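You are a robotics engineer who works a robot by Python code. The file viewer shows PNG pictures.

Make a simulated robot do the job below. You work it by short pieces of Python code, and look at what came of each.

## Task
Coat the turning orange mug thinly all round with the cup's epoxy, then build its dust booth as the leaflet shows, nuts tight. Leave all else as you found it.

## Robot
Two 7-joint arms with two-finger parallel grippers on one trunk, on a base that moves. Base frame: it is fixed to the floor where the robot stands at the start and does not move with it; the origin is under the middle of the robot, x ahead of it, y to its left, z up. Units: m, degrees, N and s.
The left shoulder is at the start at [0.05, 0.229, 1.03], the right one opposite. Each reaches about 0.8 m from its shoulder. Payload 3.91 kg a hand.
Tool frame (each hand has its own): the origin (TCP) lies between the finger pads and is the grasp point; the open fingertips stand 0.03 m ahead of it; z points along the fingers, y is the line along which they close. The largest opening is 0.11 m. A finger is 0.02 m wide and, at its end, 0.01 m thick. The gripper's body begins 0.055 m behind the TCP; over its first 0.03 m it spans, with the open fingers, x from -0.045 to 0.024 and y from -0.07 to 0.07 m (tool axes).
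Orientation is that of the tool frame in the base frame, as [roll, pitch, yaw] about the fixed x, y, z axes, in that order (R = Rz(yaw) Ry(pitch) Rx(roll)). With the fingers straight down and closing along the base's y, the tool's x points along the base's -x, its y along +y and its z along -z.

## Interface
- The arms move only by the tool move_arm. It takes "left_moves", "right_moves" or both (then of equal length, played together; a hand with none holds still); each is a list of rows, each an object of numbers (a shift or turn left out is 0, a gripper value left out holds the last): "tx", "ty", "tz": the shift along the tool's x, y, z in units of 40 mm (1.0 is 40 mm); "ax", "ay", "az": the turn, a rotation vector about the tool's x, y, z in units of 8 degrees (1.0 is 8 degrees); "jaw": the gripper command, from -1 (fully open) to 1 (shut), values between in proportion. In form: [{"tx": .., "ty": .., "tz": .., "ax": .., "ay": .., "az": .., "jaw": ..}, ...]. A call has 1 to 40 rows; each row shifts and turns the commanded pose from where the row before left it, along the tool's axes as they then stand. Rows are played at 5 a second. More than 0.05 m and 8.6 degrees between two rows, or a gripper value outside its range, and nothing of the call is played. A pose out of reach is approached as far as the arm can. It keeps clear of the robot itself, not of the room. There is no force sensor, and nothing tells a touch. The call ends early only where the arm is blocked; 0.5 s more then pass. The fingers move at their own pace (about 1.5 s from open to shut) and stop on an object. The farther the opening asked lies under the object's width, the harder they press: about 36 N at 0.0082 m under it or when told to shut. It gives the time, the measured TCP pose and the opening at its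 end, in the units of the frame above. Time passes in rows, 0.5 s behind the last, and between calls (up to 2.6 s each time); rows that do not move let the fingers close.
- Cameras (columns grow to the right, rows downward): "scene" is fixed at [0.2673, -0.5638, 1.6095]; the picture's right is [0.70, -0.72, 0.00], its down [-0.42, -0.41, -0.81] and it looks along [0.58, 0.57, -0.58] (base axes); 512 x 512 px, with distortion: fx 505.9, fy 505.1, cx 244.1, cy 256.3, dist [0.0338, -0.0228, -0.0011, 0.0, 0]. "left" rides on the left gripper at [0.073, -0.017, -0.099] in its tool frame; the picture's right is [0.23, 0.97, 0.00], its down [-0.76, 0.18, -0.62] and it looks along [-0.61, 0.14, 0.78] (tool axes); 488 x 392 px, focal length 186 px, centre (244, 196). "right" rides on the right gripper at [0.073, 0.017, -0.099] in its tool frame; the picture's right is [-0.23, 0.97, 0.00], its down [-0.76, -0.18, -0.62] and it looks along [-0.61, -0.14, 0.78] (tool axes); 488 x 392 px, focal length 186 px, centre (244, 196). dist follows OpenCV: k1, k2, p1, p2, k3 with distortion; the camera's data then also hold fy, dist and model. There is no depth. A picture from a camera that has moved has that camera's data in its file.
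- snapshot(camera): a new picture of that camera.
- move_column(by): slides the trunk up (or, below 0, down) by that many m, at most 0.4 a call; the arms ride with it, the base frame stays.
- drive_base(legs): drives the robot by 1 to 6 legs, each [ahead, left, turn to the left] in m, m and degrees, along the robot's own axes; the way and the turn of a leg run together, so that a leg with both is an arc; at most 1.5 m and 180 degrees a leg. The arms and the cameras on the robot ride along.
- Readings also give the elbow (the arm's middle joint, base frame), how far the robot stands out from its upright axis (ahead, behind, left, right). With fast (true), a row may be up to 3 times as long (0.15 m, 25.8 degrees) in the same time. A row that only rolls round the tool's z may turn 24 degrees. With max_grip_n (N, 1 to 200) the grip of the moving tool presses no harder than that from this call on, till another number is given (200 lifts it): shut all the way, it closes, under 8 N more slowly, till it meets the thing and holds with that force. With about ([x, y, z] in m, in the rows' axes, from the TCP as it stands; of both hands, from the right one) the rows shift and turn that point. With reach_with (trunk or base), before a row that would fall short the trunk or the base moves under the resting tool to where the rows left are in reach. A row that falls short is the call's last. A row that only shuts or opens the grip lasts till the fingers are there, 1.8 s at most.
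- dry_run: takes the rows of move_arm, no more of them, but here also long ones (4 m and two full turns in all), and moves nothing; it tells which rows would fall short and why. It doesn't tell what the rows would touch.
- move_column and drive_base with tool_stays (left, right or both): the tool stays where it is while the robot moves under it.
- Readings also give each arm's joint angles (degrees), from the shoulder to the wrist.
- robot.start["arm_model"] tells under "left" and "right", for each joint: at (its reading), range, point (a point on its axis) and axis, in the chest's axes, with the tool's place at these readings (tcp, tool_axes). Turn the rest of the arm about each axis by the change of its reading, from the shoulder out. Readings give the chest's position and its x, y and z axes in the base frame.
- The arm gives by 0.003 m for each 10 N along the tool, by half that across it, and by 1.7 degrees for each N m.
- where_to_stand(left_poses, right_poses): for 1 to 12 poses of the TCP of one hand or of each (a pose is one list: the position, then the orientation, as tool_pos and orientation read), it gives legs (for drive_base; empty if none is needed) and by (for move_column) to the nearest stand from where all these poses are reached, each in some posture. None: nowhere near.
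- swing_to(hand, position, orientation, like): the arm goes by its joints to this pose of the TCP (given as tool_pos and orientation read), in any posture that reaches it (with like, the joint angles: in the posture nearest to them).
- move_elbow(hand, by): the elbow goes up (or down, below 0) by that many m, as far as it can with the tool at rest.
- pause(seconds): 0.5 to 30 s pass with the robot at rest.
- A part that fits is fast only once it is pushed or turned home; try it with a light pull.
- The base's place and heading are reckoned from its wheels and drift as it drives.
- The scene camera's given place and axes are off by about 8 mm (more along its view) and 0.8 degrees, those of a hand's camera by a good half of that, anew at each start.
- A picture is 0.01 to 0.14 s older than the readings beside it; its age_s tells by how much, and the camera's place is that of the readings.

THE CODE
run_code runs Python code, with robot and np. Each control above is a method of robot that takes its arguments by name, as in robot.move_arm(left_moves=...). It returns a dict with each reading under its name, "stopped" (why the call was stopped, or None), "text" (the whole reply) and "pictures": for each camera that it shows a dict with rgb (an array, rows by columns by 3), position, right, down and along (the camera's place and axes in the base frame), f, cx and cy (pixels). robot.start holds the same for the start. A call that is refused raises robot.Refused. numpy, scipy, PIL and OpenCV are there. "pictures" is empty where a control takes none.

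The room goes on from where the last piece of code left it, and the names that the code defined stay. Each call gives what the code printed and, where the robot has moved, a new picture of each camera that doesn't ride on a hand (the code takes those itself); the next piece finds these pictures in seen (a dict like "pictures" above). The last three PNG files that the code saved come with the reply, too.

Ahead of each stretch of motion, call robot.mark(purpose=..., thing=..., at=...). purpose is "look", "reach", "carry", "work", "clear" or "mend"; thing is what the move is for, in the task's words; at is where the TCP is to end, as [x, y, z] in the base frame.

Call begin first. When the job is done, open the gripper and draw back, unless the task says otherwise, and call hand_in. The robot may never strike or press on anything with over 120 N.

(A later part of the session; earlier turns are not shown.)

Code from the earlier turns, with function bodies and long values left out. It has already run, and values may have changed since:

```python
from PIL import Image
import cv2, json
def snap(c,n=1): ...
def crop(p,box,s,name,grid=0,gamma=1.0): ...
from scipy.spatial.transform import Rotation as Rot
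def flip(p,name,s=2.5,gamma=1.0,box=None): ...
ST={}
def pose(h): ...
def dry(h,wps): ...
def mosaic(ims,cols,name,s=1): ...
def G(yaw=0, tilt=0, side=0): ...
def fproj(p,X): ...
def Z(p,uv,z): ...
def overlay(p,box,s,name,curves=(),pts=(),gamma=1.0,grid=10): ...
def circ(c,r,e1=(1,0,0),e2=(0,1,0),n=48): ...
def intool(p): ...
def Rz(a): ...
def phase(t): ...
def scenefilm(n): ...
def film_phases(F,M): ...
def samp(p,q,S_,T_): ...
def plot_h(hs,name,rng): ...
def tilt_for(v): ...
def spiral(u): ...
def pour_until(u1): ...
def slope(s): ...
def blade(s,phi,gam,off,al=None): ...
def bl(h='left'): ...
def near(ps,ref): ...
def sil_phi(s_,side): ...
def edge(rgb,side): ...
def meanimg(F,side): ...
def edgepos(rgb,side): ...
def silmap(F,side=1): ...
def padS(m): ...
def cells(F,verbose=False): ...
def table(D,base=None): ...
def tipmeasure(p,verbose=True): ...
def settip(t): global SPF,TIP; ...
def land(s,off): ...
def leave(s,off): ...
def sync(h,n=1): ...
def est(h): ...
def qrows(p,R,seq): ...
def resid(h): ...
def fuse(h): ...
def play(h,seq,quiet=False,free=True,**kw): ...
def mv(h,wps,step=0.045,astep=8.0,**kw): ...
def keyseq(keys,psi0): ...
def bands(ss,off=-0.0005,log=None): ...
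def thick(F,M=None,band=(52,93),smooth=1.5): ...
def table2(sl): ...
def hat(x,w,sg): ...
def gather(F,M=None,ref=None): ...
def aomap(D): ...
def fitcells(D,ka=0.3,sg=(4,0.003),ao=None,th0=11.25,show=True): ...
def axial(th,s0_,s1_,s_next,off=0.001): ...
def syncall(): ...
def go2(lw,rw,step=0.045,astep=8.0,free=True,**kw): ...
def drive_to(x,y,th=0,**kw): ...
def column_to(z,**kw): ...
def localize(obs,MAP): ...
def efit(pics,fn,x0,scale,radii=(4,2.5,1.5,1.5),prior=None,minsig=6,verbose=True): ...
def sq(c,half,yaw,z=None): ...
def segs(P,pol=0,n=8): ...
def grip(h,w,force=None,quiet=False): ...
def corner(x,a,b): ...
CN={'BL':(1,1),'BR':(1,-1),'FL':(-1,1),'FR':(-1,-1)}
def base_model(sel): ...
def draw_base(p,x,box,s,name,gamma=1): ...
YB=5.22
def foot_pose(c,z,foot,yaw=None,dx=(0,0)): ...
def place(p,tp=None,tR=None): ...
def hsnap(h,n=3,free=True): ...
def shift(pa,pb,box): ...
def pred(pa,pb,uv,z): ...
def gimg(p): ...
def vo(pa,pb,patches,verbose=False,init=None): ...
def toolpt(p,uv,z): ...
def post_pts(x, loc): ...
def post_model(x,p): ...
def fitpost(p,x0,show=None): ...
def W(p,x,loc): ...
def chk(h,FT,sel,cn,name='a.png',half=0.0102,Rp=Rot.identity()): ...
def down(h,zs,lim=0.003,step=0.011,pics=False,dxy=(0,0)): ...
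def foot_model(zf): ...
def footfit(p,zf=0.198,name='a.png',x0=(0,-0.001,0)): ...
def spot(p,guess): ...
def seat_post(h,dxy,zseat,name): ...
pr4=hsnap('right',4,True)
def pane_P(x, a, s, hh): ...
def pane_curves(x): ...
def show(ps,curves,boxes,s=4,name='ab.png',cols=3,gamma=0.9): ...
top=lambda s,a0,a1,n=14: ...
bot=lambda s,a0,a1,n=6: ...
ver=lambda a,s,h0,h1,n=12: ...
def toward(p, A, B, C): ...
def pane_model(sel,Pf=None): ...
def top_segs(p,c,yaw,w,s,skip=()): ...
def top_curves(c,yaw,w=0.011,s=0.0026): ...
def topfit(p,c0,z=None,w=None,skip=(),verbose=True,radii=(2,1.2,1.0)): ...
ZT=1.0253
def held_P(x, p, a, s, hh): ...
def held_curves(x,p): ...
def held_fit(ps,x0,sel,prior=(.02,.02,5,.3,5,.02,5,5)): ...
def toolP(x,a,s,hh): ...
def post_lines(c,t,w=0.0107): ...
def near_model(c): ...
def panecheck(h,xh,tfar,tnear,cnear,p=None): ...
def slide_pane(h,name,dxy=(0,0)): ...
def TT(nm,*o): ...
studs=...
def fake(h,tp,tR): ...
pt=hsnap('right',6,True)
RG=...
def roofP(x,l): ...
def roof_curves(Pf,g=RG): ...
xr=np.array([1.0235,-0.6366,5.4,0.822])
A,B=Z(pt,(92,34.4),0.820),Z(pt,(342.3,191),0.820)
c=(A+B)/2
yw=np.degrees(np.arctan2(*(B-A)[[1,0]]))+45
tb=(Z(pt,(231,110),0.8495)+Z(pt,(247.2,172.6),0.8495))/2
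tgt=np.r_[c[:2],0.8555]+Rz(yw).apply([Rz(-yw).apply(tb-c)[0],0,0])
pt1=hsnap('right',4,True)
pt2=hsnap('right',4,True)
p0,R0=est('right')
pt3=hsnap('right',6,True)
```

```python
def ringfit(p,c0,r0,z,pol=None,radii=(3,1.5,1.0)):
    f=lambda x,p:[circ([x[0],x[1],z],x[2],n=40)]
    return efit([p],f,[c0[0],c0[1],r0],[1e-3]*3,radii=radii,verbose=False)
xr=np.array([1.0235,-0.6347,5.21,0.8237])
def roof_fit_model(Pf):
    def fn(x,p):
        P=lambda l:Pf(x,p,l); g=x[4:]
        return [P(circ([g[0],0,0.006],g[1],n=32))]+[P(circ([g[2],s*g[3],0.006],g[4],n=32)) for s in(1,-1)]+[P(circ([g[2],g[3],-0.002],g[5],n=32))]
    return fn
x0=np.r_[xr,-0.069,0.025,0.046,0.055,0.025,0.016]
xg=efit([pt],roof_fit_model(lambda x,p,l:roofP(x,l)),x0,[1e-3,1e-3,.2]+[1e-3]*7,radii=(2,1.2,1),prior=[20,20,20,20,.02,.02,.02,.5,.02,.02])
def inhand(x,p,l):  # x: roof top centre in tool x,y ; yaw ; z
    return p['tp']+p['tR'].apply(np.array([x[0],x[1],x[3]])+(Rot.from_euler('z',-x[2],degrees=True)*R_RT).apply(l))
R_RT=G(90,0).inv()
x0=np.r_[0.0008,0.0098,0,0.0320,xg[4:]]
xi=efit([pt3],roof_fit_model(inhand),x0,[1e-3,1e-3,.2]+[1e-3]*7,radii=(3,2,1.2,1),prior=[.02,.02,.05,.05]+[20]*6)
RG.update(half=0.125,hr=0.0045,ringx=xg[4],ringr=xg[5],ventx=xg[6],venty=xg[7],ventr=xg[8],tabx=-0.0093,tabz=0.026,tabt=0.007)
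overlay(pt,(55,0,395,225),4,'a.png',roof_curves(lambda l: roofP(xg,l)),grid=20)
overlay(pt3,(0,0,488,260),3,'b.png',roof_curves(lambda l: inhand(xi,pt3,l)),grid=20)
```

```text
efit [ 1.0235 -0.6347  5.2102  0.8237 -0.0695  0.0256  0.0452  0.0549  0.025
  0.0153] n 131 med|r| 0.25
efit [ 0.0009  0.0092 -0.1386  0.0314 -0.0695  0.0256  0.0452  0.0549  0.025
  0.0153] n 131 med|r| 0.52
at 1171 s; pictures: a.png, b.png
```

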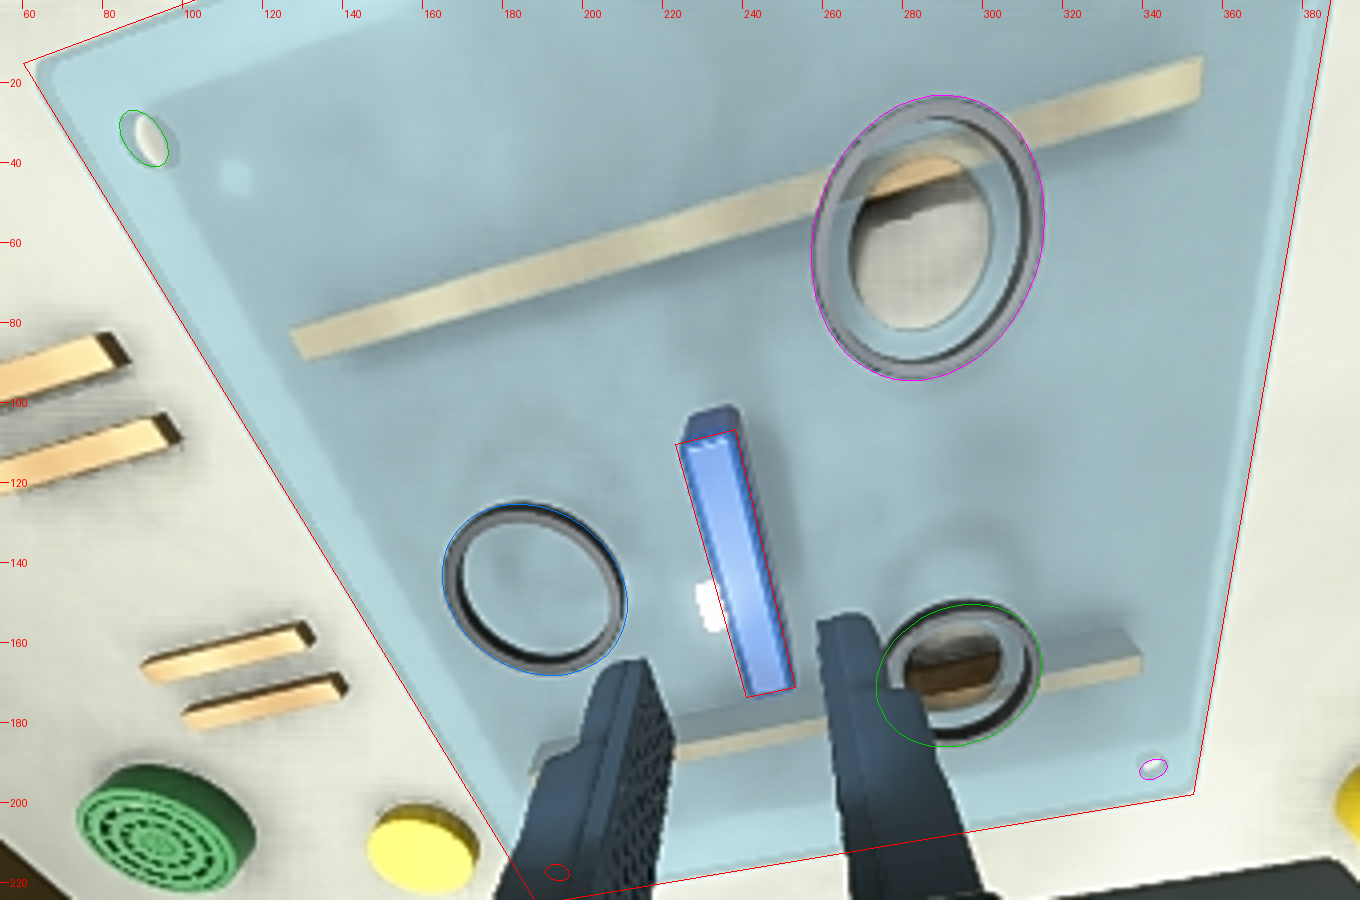

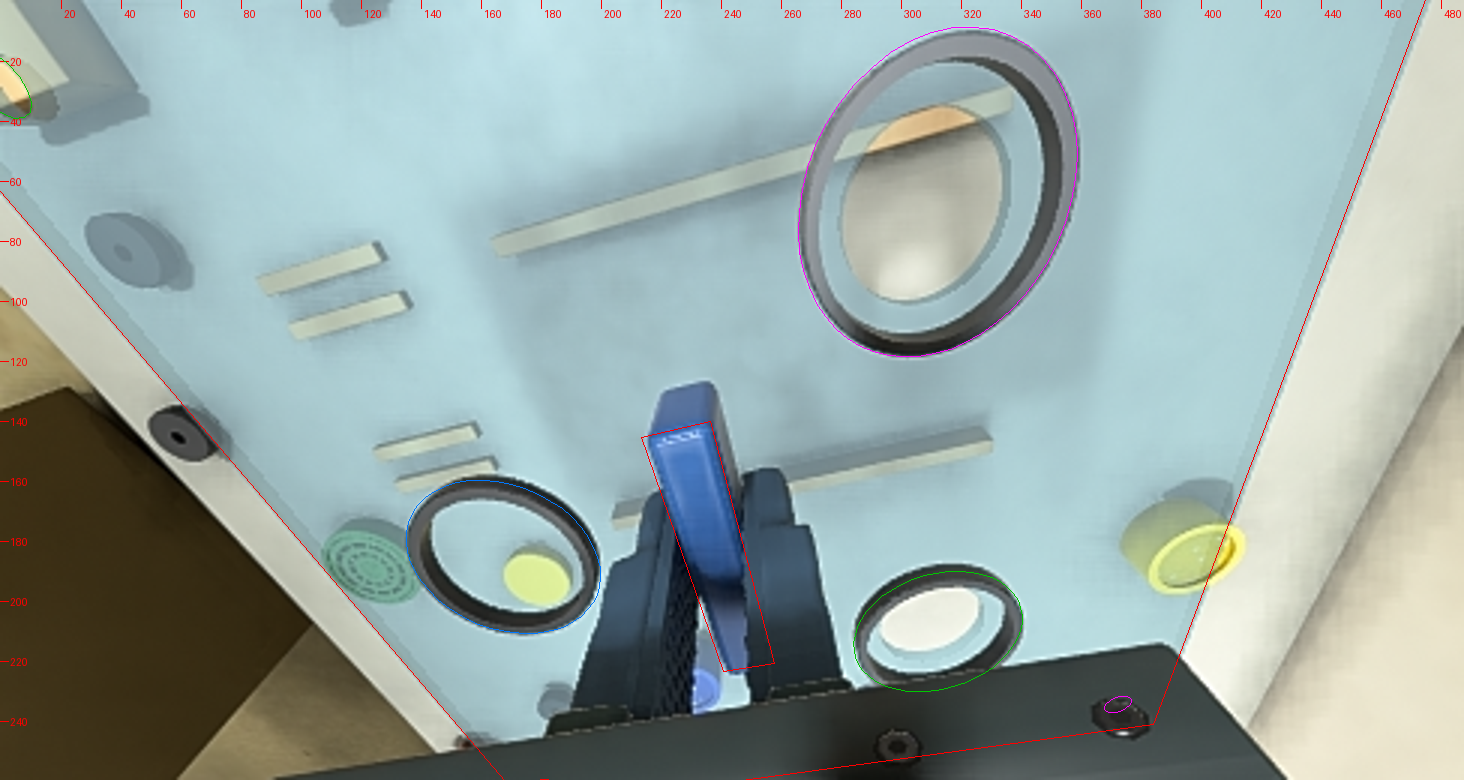

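```python
cS=np.mean(list(studs.values()),0); print(cS)
Rt=G(95.25-xi[2],0); tgt=np.r_[cS[:2],1.0505]-Rt.apply([xi[0],xi[1],xi[3]]); print(tgt)
r=mv('right',[((0.96,-0.55,1.09),None),((0.90,-0.38,1.115),Rt),((0.888,-0.13,1.11),Rt),(tgt+[0,0,0.012],Rt,None,0.02),(tgt,Rt,None,0.006),(tgt,Rt)])
pt4=hsnap('right',6,True); pl2=hsnap('left',6,True); ps=snap('scene',6)
def roofshow():
    cv=roof_curves(lambda l: inhand(xi,pt4,l))[:5]+[np.array([v,v-[0,0,0.017]]) for v in studs.values()]
    overlay(pt4,(0,0,70,70),12,'a.png',cv,grid=10)
    ims=[]
    for b in[(70,130,115,175),(220,165,265,210)]:
        overlay(pl2,b,16,'t.png',cv,grid=5,gamma=0.7); ims.append(np.array(Image.open('t.png')))
    mosaic(ims,2,'b.png')
roofshow(); crop(ps,(280,200,420,360),6,'c.png',10)
```

```text
[ 0.8965 -0.0959  1.042 ]
[ 0.8875 -0.0976  1.082 ]
t=1177.7 right at [ 0.8875 -0.0976  1.082 ] res mm [ 0.3 -2.1  0.6] deg [-0.1 -0.2 -0.1] open 0.0136 q [101.1, -14.5, -100.2, 64.7, -74.8, 83.1, -17.2]
at 1181 s; pictures: scene, t.png, b.png, c.png
```

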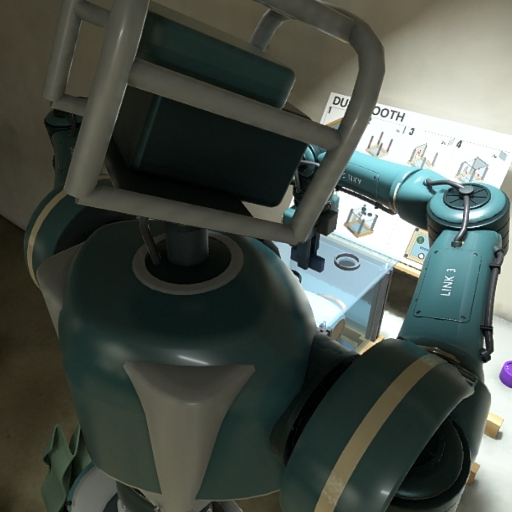

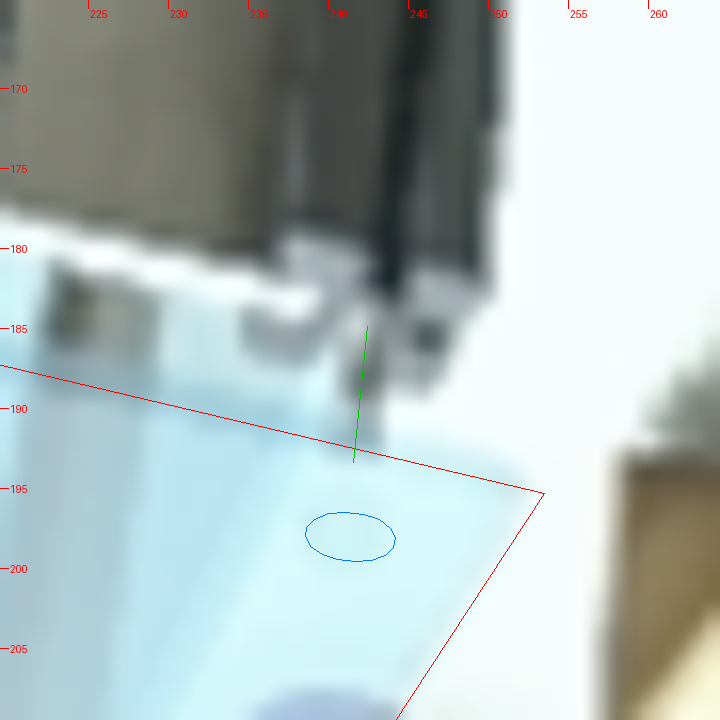

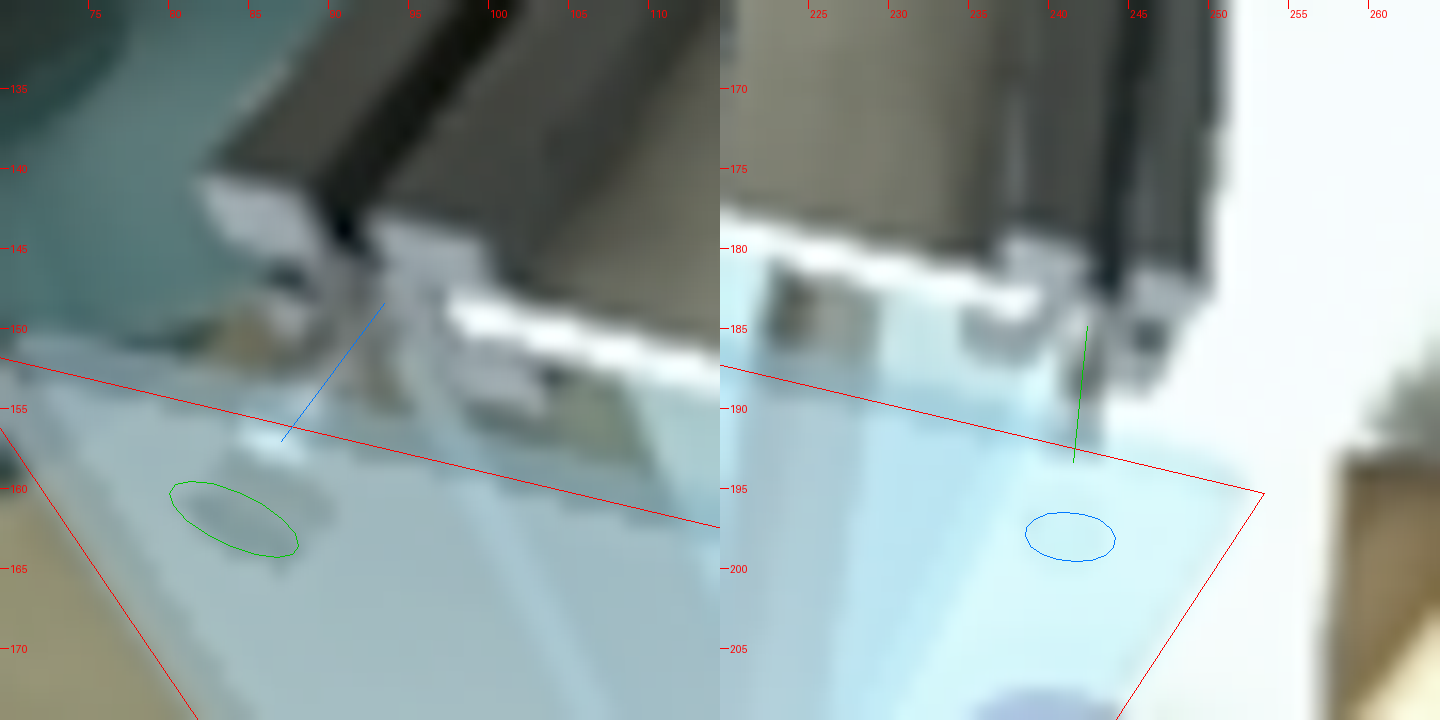

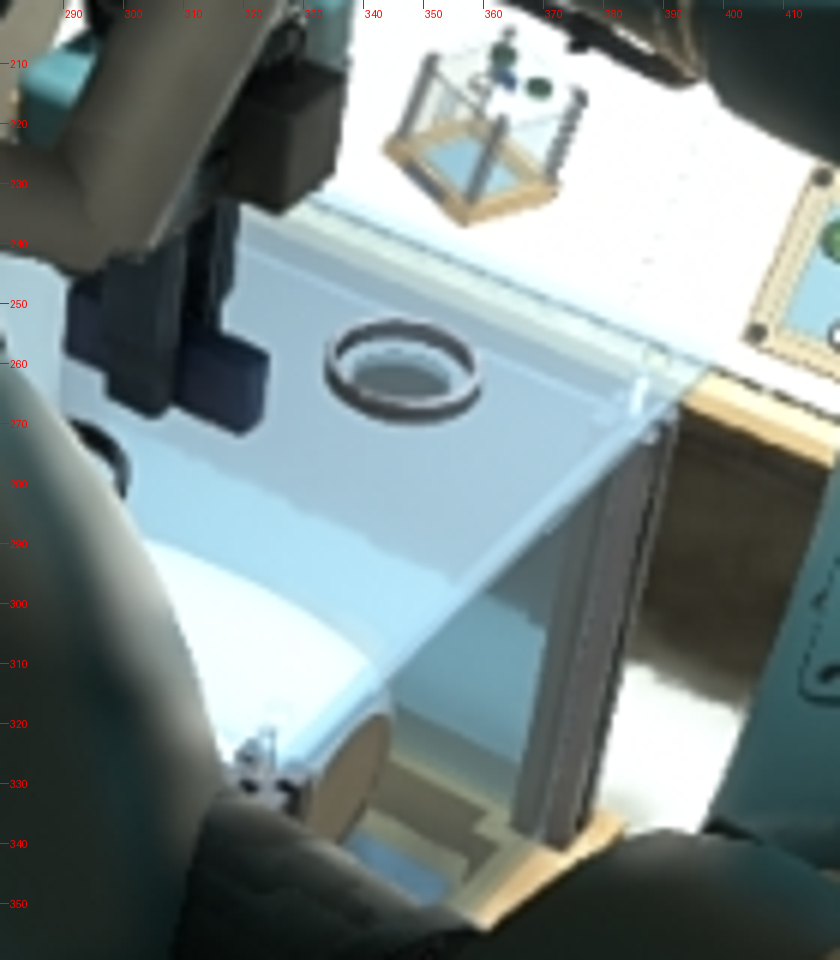

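```python
cv=roof_curves(lambda l: inhand(xi,pt4,l))[:5]+[np.array([v,v-[0,0,0.017]]) for v in studs.values()]
overlay(pt4,(0,0,70,70),12,'a.png',cv,grid=10); overlay(pt4,(0,0,488,260),2.5,'b.png',cv,grid=20)
```

```text
at 1181 s; pictures: a.png, b.png
```

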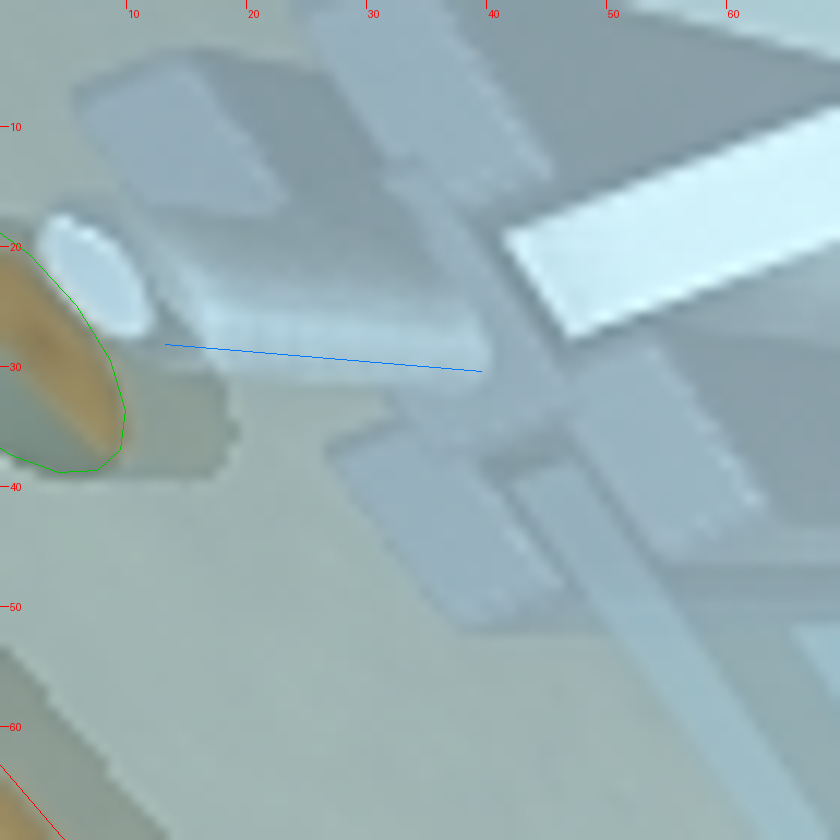

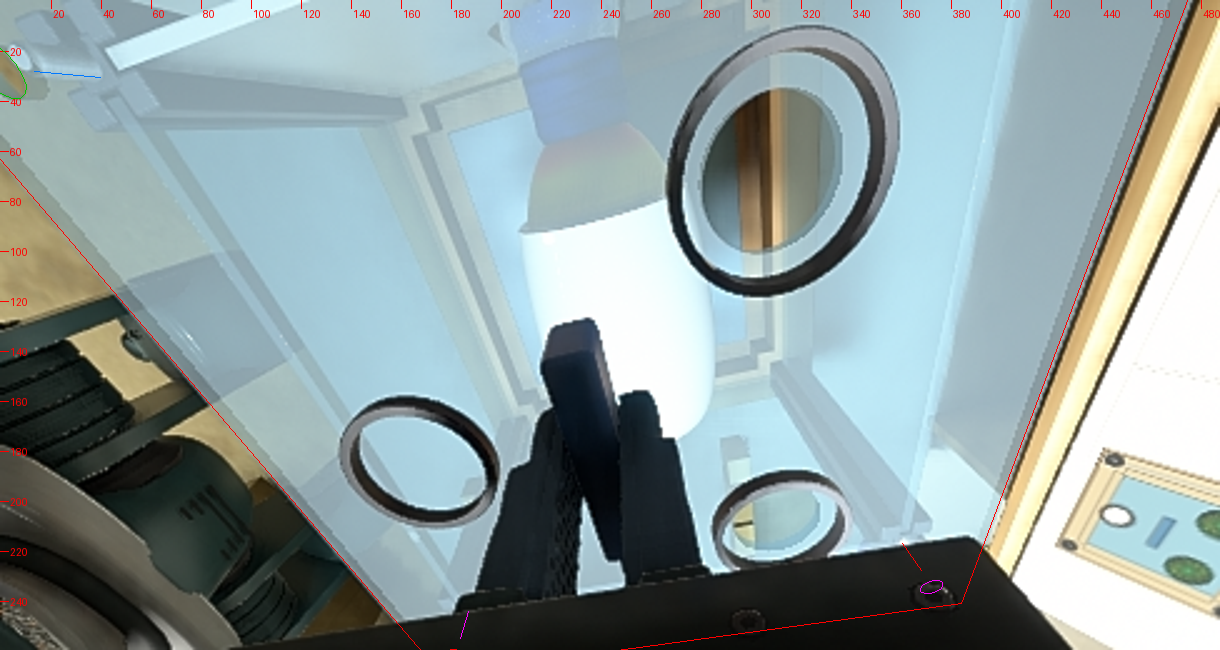

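```python
hole=lambda p,k: inhand(xi,p,[CN[k][0]*0.11,CN[k][1]*0.11,0])
print('FL',np.round((Z(pt4,(7.5,22.5),1.042)-hole(pt4,'FL'))*1e3,1),np.round((Z(pt4,(36,26),ZT)-hole(pt4,'FL'))*1e3,1))
overlay(pt4,(340,195,385,230),24,'a.png',cv+top_curves(studs['BR']-[0,0,0.0167],YB,0.0102,0.003),grid=5)
print(est('right')[0],pose('right')[0])
```

```text
FL [-1.5  2.8 -8.5] [ -0.8   2.5 -25.2]
[ 0.8875 -0.098   1.0821] [ 0.8878 -0.0997  1.0826]
at 1181 s; pictures: a.png
```

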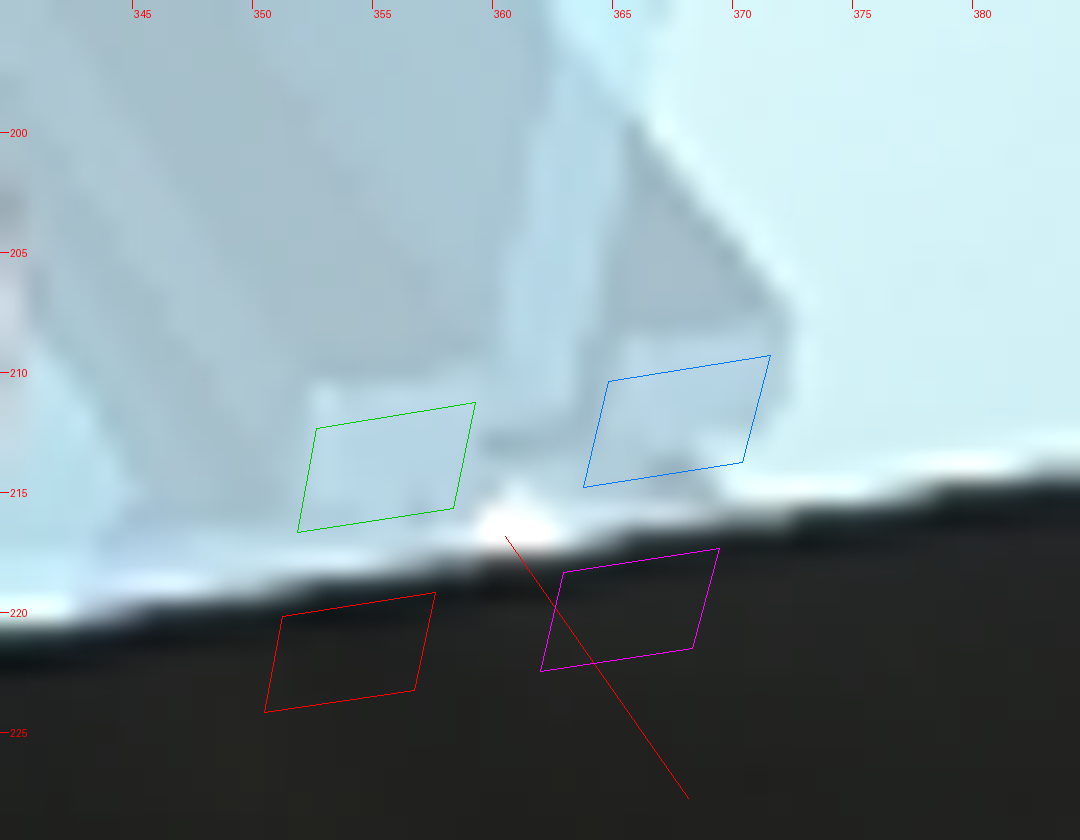

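```python
p0,R0=est('right'); q=p0+[-0.0006,0.0019,-0.002]
r=mv('right',[(q,None),(q,None)])
pt5=hsnap('right',6,True)
cv=[inhand(xi,pt5,circ([-0.11,0.11,0],0.0045,n=16))]+[np.array([v,v-[0,0,0.017]]) for v in studs.values()]
HF=hole(pt5,'FL'); HB=hole(pt5,'BR')
overlay(pt5,(0,0,70,70),12,'b.png',[circ([HF[0],HF[1],1.042],0.0045),circ([HF[0],HF[1],1.042],0.002)]+top_curves([HF[0],HF[1],ZT],YB,0.0102,0.003),grid=10)
overlay(pt5,(340,195,385,230),20,'a.png',top_curves([HB[0],HB[1],ZT],YB,0.0102,0.003),grid=5)
```

```text
t=1184.5 right at [ 0.8869 -0.0961  1.0801] res mm [-0.   0.  -0.9] deg [-0.1 -0.1 -0.1] open 0.0136 q [100.9, -15.0, -100.4, 64.3, -74.9, 82.9, -17.2]
at 1186 s; pictures: scene, b.png, a.png
```

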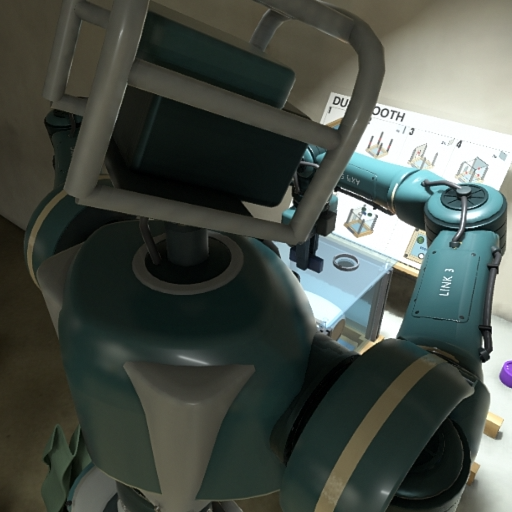

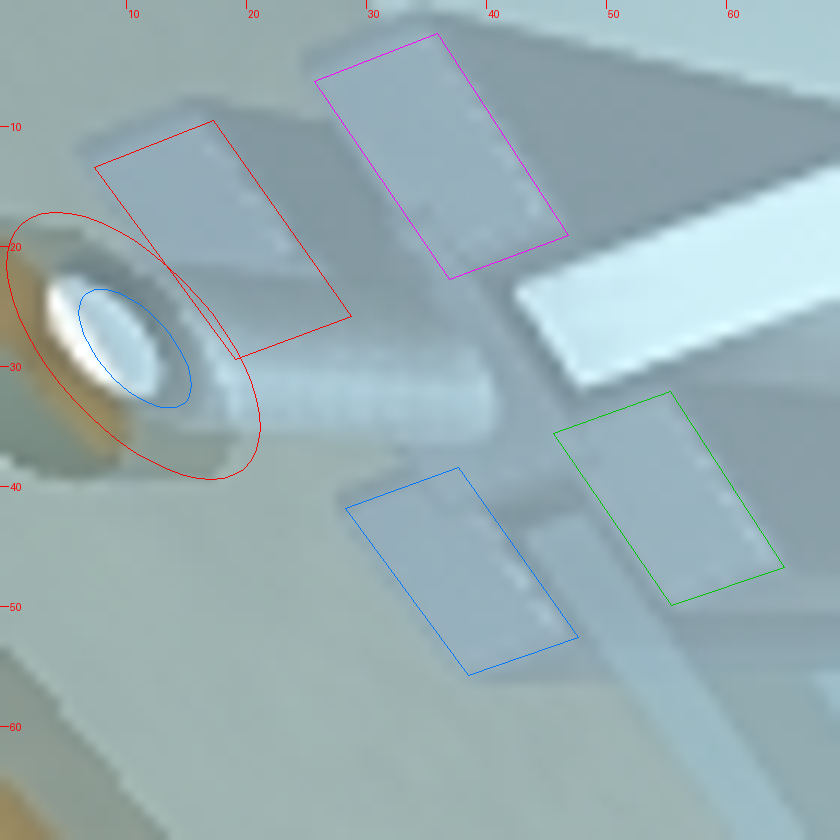

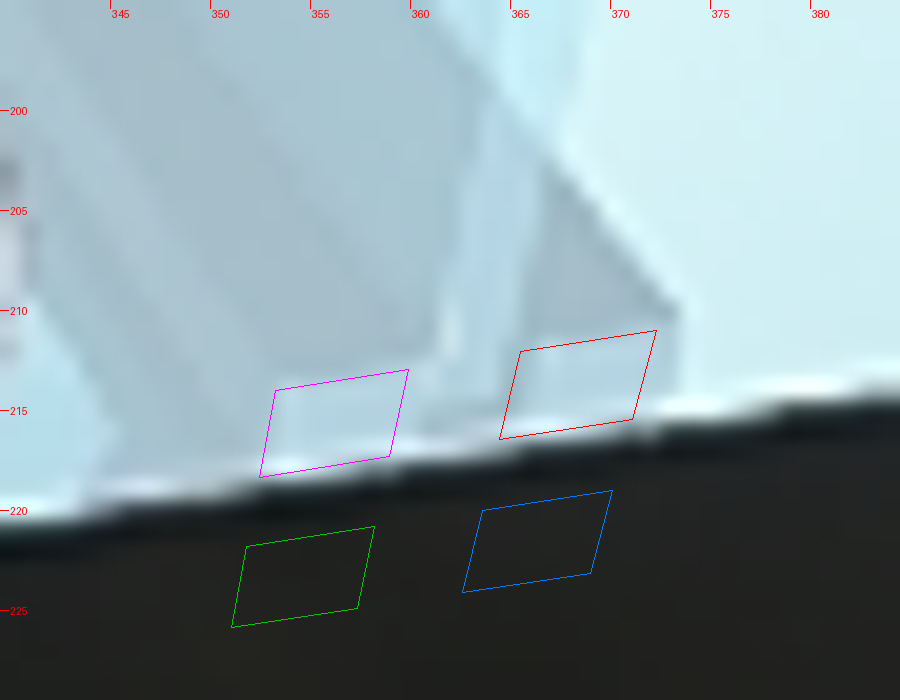

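```python
ok,s=down('right',[1.0725],lim=0.002,step=0.003,pics=True,dxy=(0,0.0004))
print(shift(pt5,s[-1][1],(262,8,360,120)),shift(pt5,s[-1][1],(135,155,200,212)))
if ok:
    ok,s=down('right',[1.063],lim=0.003,step=0.005,pics=True)
if ok:
    robot.mark(purpose='work',thing='press the roof down on the posts',at=[0.8869,-0.0957,1.0607])
    ok,s=down('right',[1.055],lim=0.02,step=0.005,pics=True); print(s[-1][1]['tp'])
    print(shift(pt5,s[-1][1],(262,8,360,120)),shift(pt5,s[-1][1],(135,155,200,212)))
flip(s[-1][1],'a.png'); pl2=hsnap('left',4,True); crop(pl2,(60,120,280,230),6,'b.png',10,0.8)
```

```text
t=1189.5 right at [ 0.8869 -0.0957  1.0725] res mm [ 0.7 -1.2  1.2] deg [ 0.1 -0.1 -0.1] open 0.0136 q [100.3, -15.1, -100.8, 64.2, -75.3, 82.4, -17.2]
(array([0.1 , 0.02], dtype=float32), 0.992) (array([-0.01, -0.02], dtype=float32), 0.996)
t=1190.9 right at [ 0.8869 -0.0957  1.063 ] res mm [ 0.8 -0.6  1.2] deg [-0.  -0.2 -0.1] open 0.0136 q [99.3, -15.4, -101.6, 64.1, -75.9, 81.5, -17.0]
t=1192.1 right at [ 0.8869 -0.0957  1.055 ] res mm [ 0.7 -0.4  6.9] deg [ 0.  -0.  -0.1] open 0.0136 q [99.0, -15.4, -101.7, 63.9, -75.9, 81.4, -17.2]
[ 0.8876 -0.0961  1.0619]
(array([0.11, 0.04], dtype=float32), 0.948) (array([-0.01, -0.02], dtype=float32), 0.994)
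at 1194 s; pictures: scene, a.png, b.png
```

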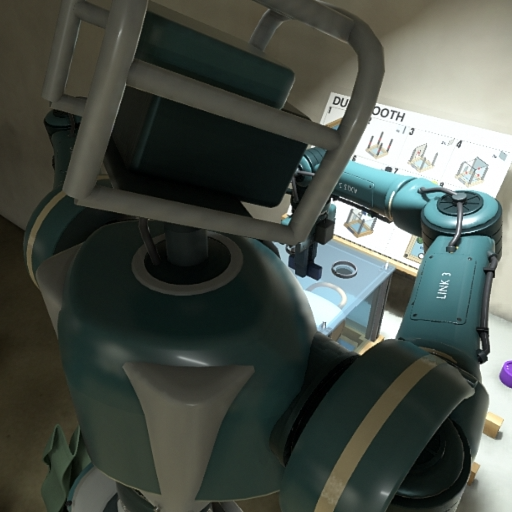

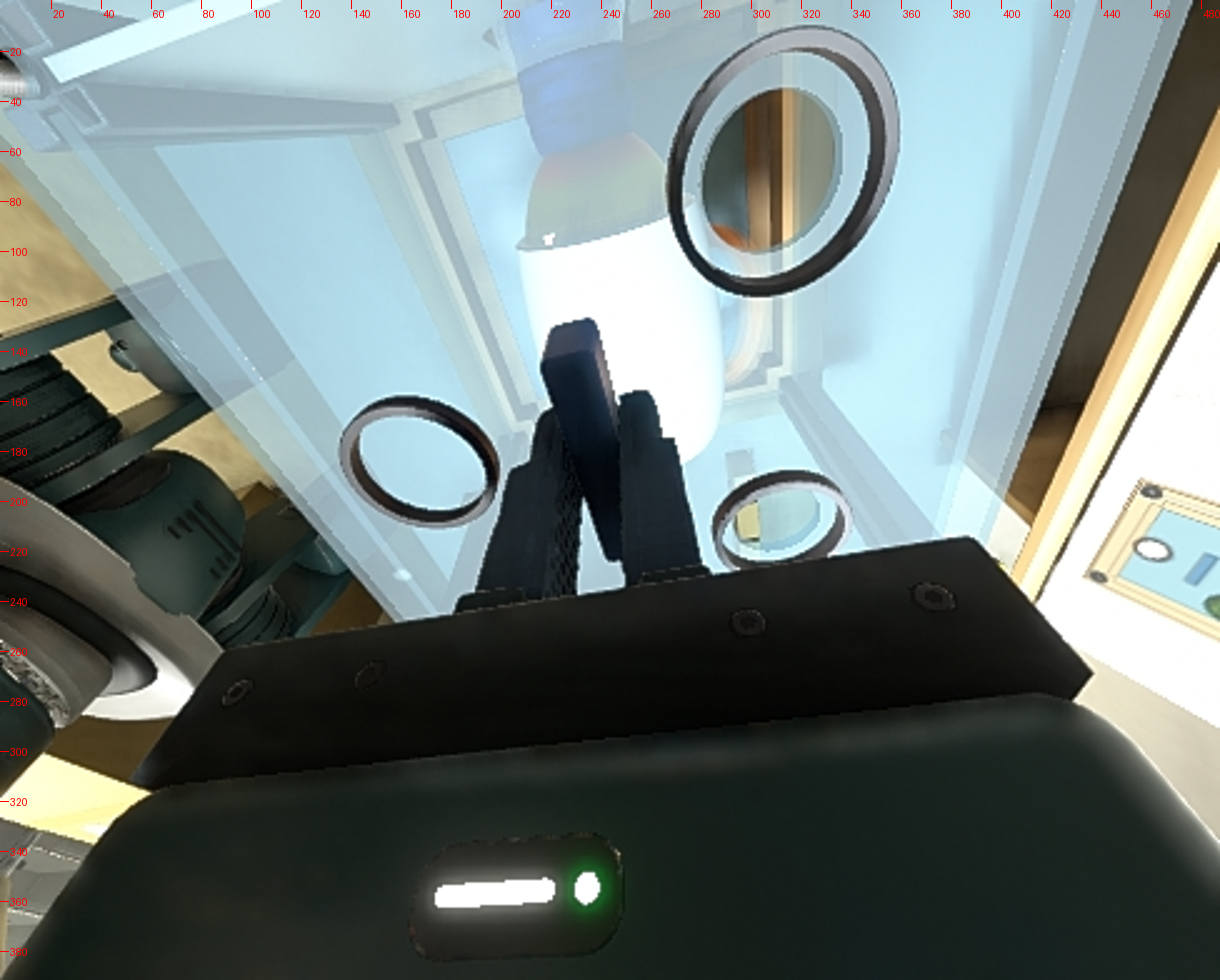

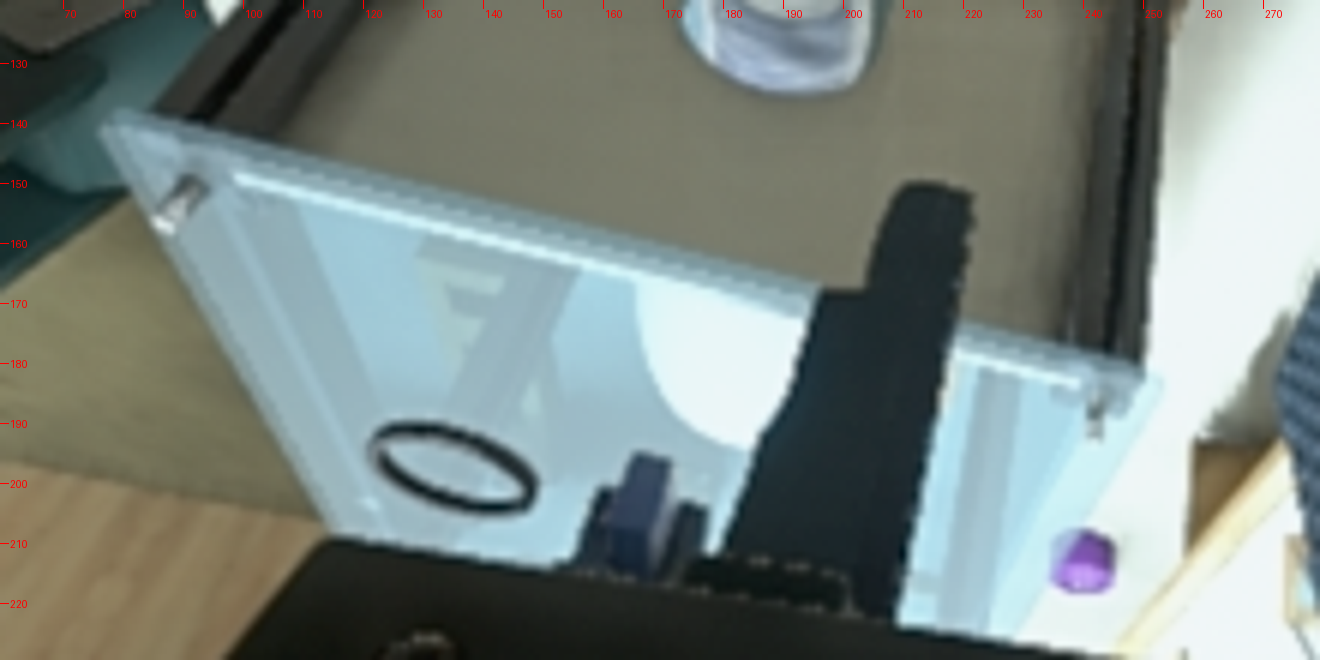

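```python
robot.mark(purpose='clear',thing='roof',at=[0.8869,-0.0957,1.12])
p0,R0=est('right'); r=mv('right',[((p0[0],p0[1],1.0605),None)],free=False,quiet=True)
grip('right',0.042)
r=mv('right',[((p0[0],p0[1],1.11),None),((0.86,-0.17,1.135),G(110,0))])
pa4=hsnap('right',4,True)
robot.mark(purpose='reach',thing='first nut',at=[0.7527,-0.5572,0.8335])
WP=[((0.81,-0.36,1.11),G(135,0)),((0.765,-0.52,0.98),G(160,0)),((0.7527,-0.5572,0.875),G(170,0))]
r=dry('right',WP+[((0.7527,-0.5572,0.8335),None)])
if 'every row' in r['text']:
    r=mv('right',WP); pn=hsnap('right',6,True); flip(pn,'a.png')
flip(pa4,'b.png')
```

```text
t=1195.6 right grip open 0.0418 res mm [ 0.2 -0.4 -1.6] deg [ 0.  -0.  -0.1]
t=1197.1 right at [ 0.86  -0.17   1.135] res mm [-1.5  0.4  1.5] deg [-0.  -0.2  0. ] open 0.0418 q [107.8, 0.6, -95.7, 86.5, -72.1, 85.8, -24.8]
every row is in reach
t=1201.3 right at [ 0.7527 -0.5572  0.875 ] res mm [-1.6  0.4 -0. ] deg [0.  0.1 0. ] open 0.0418 q [79.7, 73.5, -121.3, 127.2, -120.0, 60.6, -106.6]
at 1202 s; pictures: scene, a.png, b.png
```

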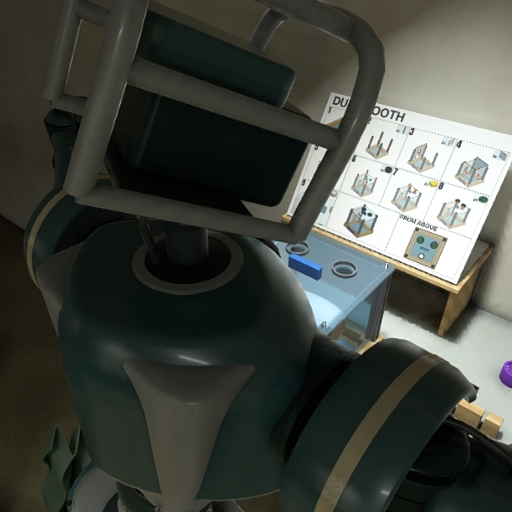

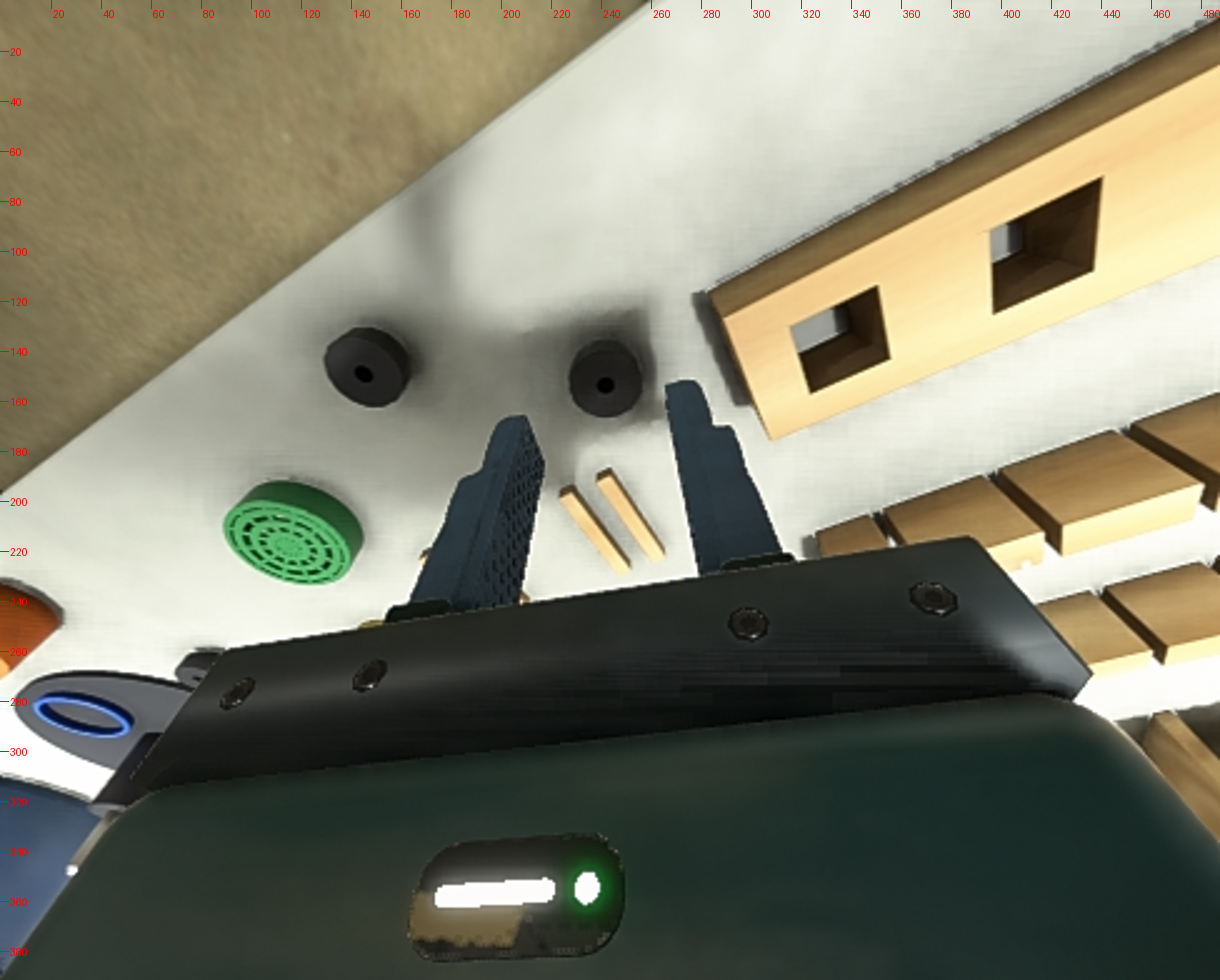

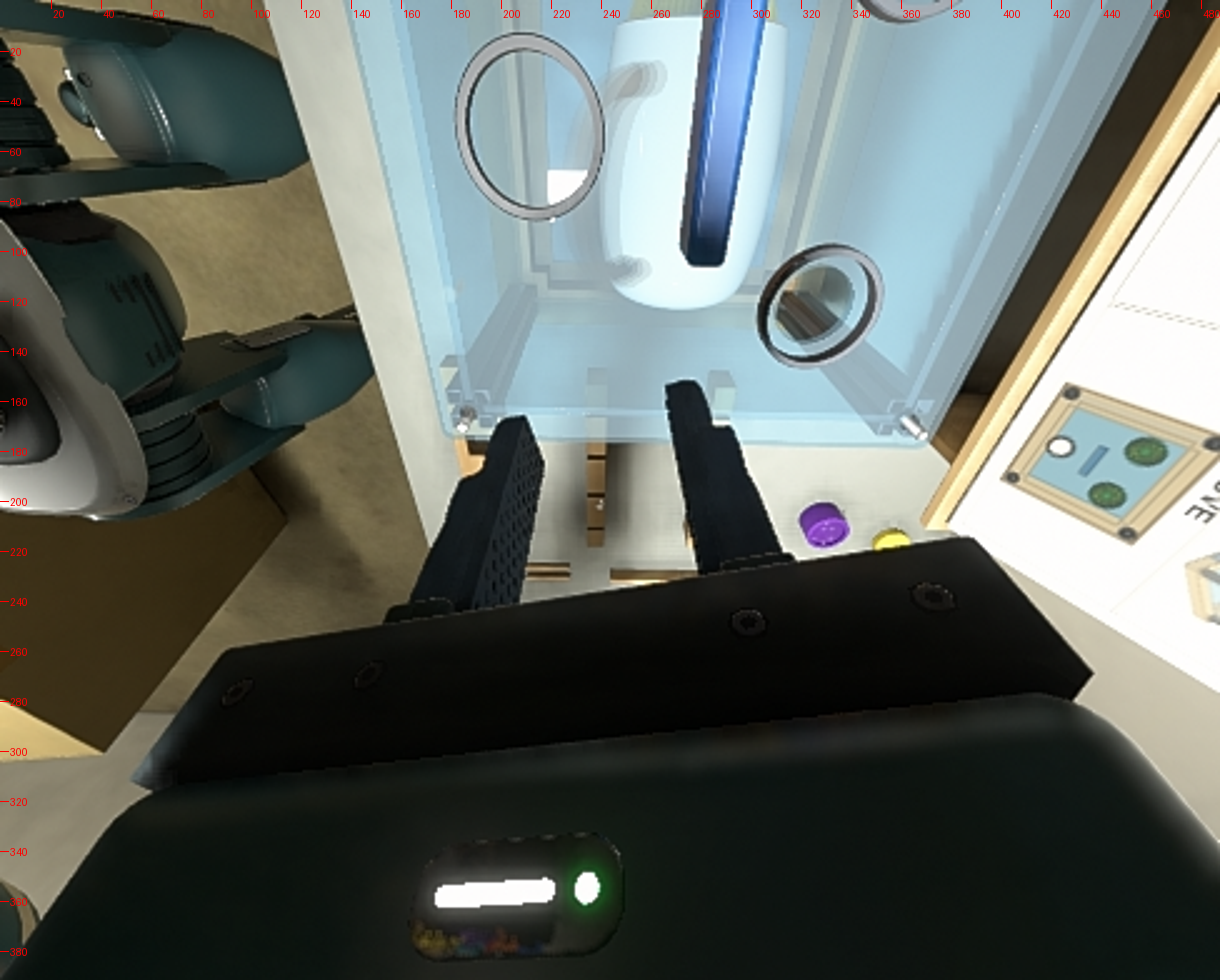

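```python
s_=spot(pn,(242,154)); print(s_)
nB=TT('nut B',(pn,s_),(pr4,(284.8,101.7)),(pt3,(40.5,84)))
nA=TT('nut A',(pn,spot(pn,(145,149))),(pr4,(326.4,117.4)),(pt3,(59.3,145.7)))
for z in(0.812,0.814): print(Z(pn,s_,z))
c=Z(pn,s_,0.813)
overlay(pn,(218,125,268,175),18,'a.png',[circ(c,0.014),circ(c-[0,0,0.013],0.014),circ(c,0.003)],gamma=0.5,grid=5)
```

```text
[241.939  152.6128]
nut B [ 0.7529 -0.556   0.8132] 1.2
nut A [ 0.7139 -0.6355  0.8131] 0.9
[ 0.7525 -0.5556  0.812 ]
[ 0.7517 -0.5552  0.814 ]
at 1202 s; pictures: a.png
```

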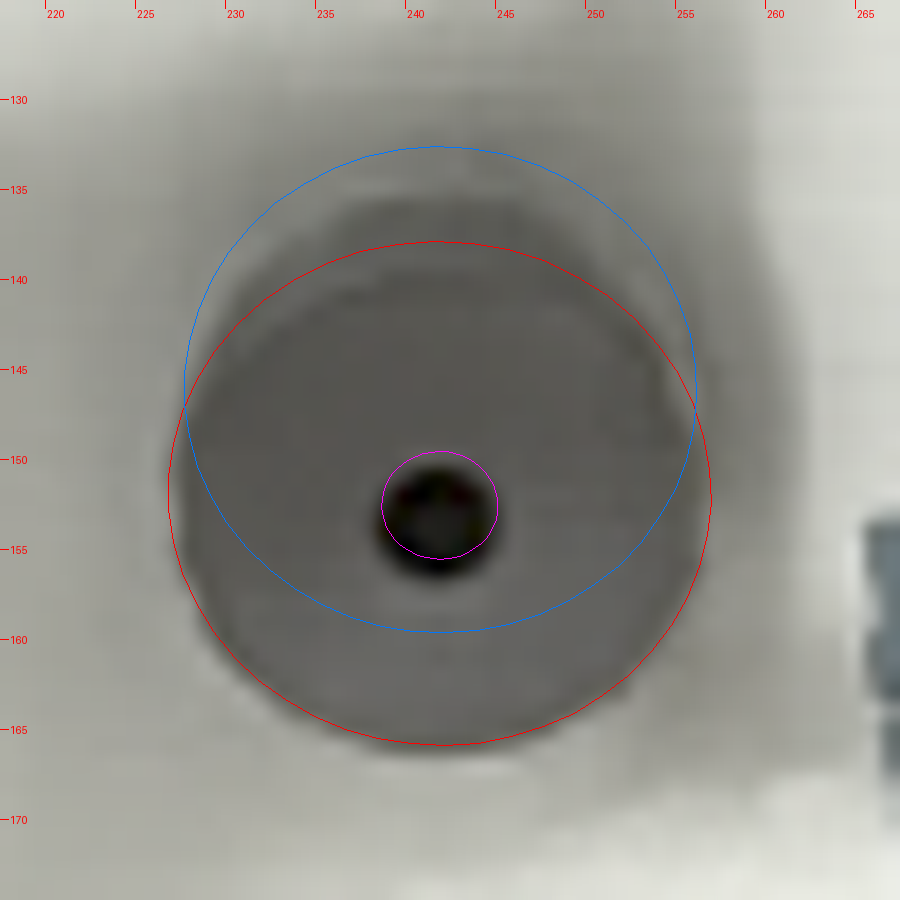

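```python
def darkc(p,guess,r=6):
    g=cv2.GaussianBlur(cv2.cvtColor(p['rgb'],cv2.COLOR_RGB2GRAY).astype(np.float32),(0,0),0.5); u,v=guess
    for it in range(3):
        U,V=np.meshgrid(np.arange(int(u)-r-3,int(u)+r+4),np.arange(int(v)-r-3,int(v)+r+4)); w=g[V,U]; d=np.hypot(U-u,V-v)
        bg=np.median(w[(d>r)&(d<r+2.5)]); lo=np.percentile(w[d<r],5); m=np.clip((bg-w)/(bg-lo+1e-6)-0.3,0,0.4)*(d<r+1)
        u,v=(m*U).sum()/m.sum(),(m*V).sum()/m.sum()
    return np.array([u,v])
def nut_in_tool(p,zt):
    g=fproj(intool(p),np.array([0,0,zt]))[0]; uv=darkc(p,g); return toolpt(p,uv,zt),uv
r=mv('right',[((0.7526,-0.5556,0.845),None),((0.7526,-0.5556,0.8335),None,None,0.006)],step=0.02)
pn1=hsnap('right',4,True); NT,uv=nut_in_tool(pn1,0.0215); print(NT,uv)
crop(pn1,(190,140,290,215),9,'a.png',10,0.6)
```

```text
t=1206.5 right at [ 0.7526 -0.5556  0.8335] res mm [-0.5 -0.3 -0.9] deg [ 0.   0.1 -0.1] open 0.0418 q [73.2, 69.0, -121.2, 121.5, -124.2, 55.7, -104.1]
[ 0.0001 -0.0007  0.0215] [238.8387 177.1932]
at 1207 s; pictures: scene, a.png
```

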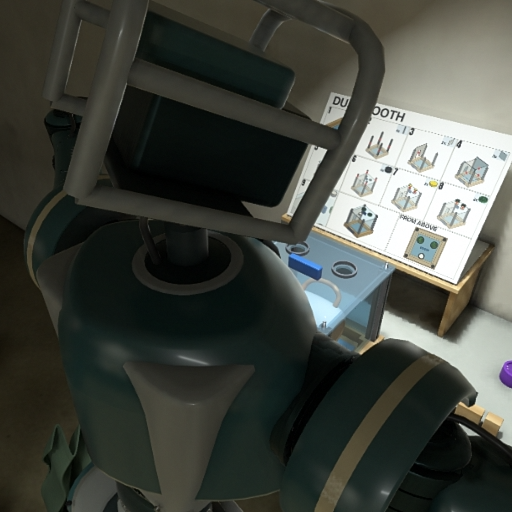

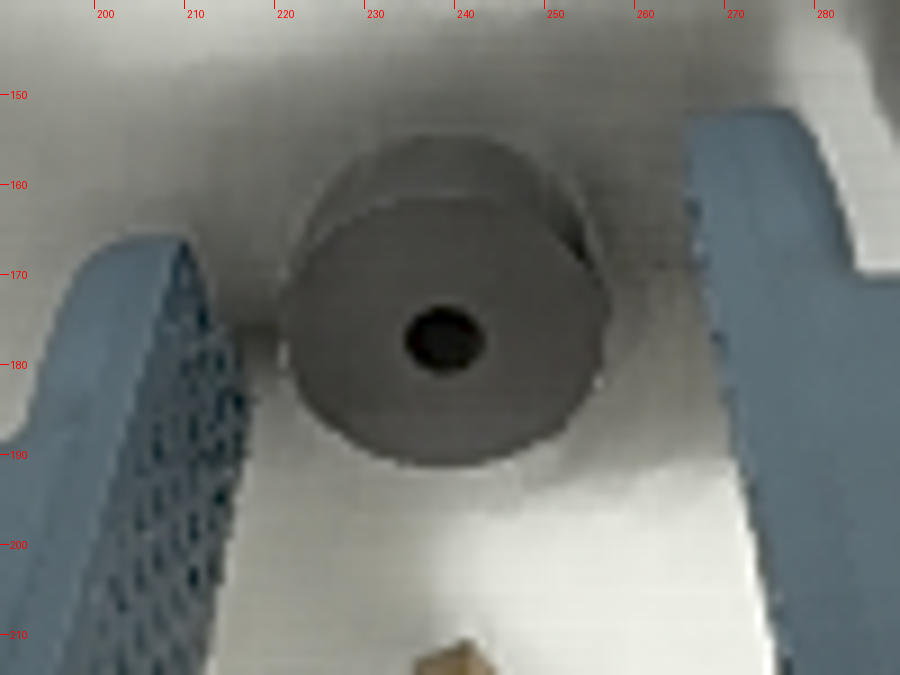

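```python
grip('right',None)
robot.mark(purpose='carry',thing='first nut to the front-right stud',at=[0.7976,-0.2155,1.085])
WP=[((0.7526,-0.5556,0.86),None,None,0.015),((0.755,-0.50,0.99),G(185,0)),((0.775,-0.34,1.10),G(220,0)),((0.795,-0.225,1.11),G(243,0)),((0.7976,-0.2155,1.10),G(245,0),None,0.006),((0.7976,-0.2155,1.10),None)]
r=dry('right',WP)
if 'every row' in r['text']:
    r=mv('right',WP); pn2=hsnap('right',6,True); NT,uv=nut_in_tool(pn2,0.021); print(NT,uv, ST["right joints allow a turn about the tool's z of"])
    overlay(pn2,(195,110,285,200),11,'a.png',[np.array([studs['FR'],studs['FR']-[0,0,0.0127]])]+top_curves(studs['FR']-[0,0,0.0167],YB,0.0102,0.003),grid=10,gamma=0.7); flip(pn2,'b.png')
```

```text
t=1210.8 right grip open 0.0248 res mm [-0.4 -0.2 -0.8] deg [-0.1  0.1 -0.1]
every row is in reach
t=1214.8 right at [ 0.7976 -0.2155  1.1   ] res mm [ 0.4 -0.6  1.2] deg [ 0.4  0.1 -0.2] open 0.0248 q [100.6, 9.6, -92.2, 107.7, -80.2, 86.2, -146.5]
[ 0.0004 -0.0002  0.021 ] [239.402  177.0372] [360.0, -20.0]
at 1216 s; pictures: scene, a.png, b.png
```

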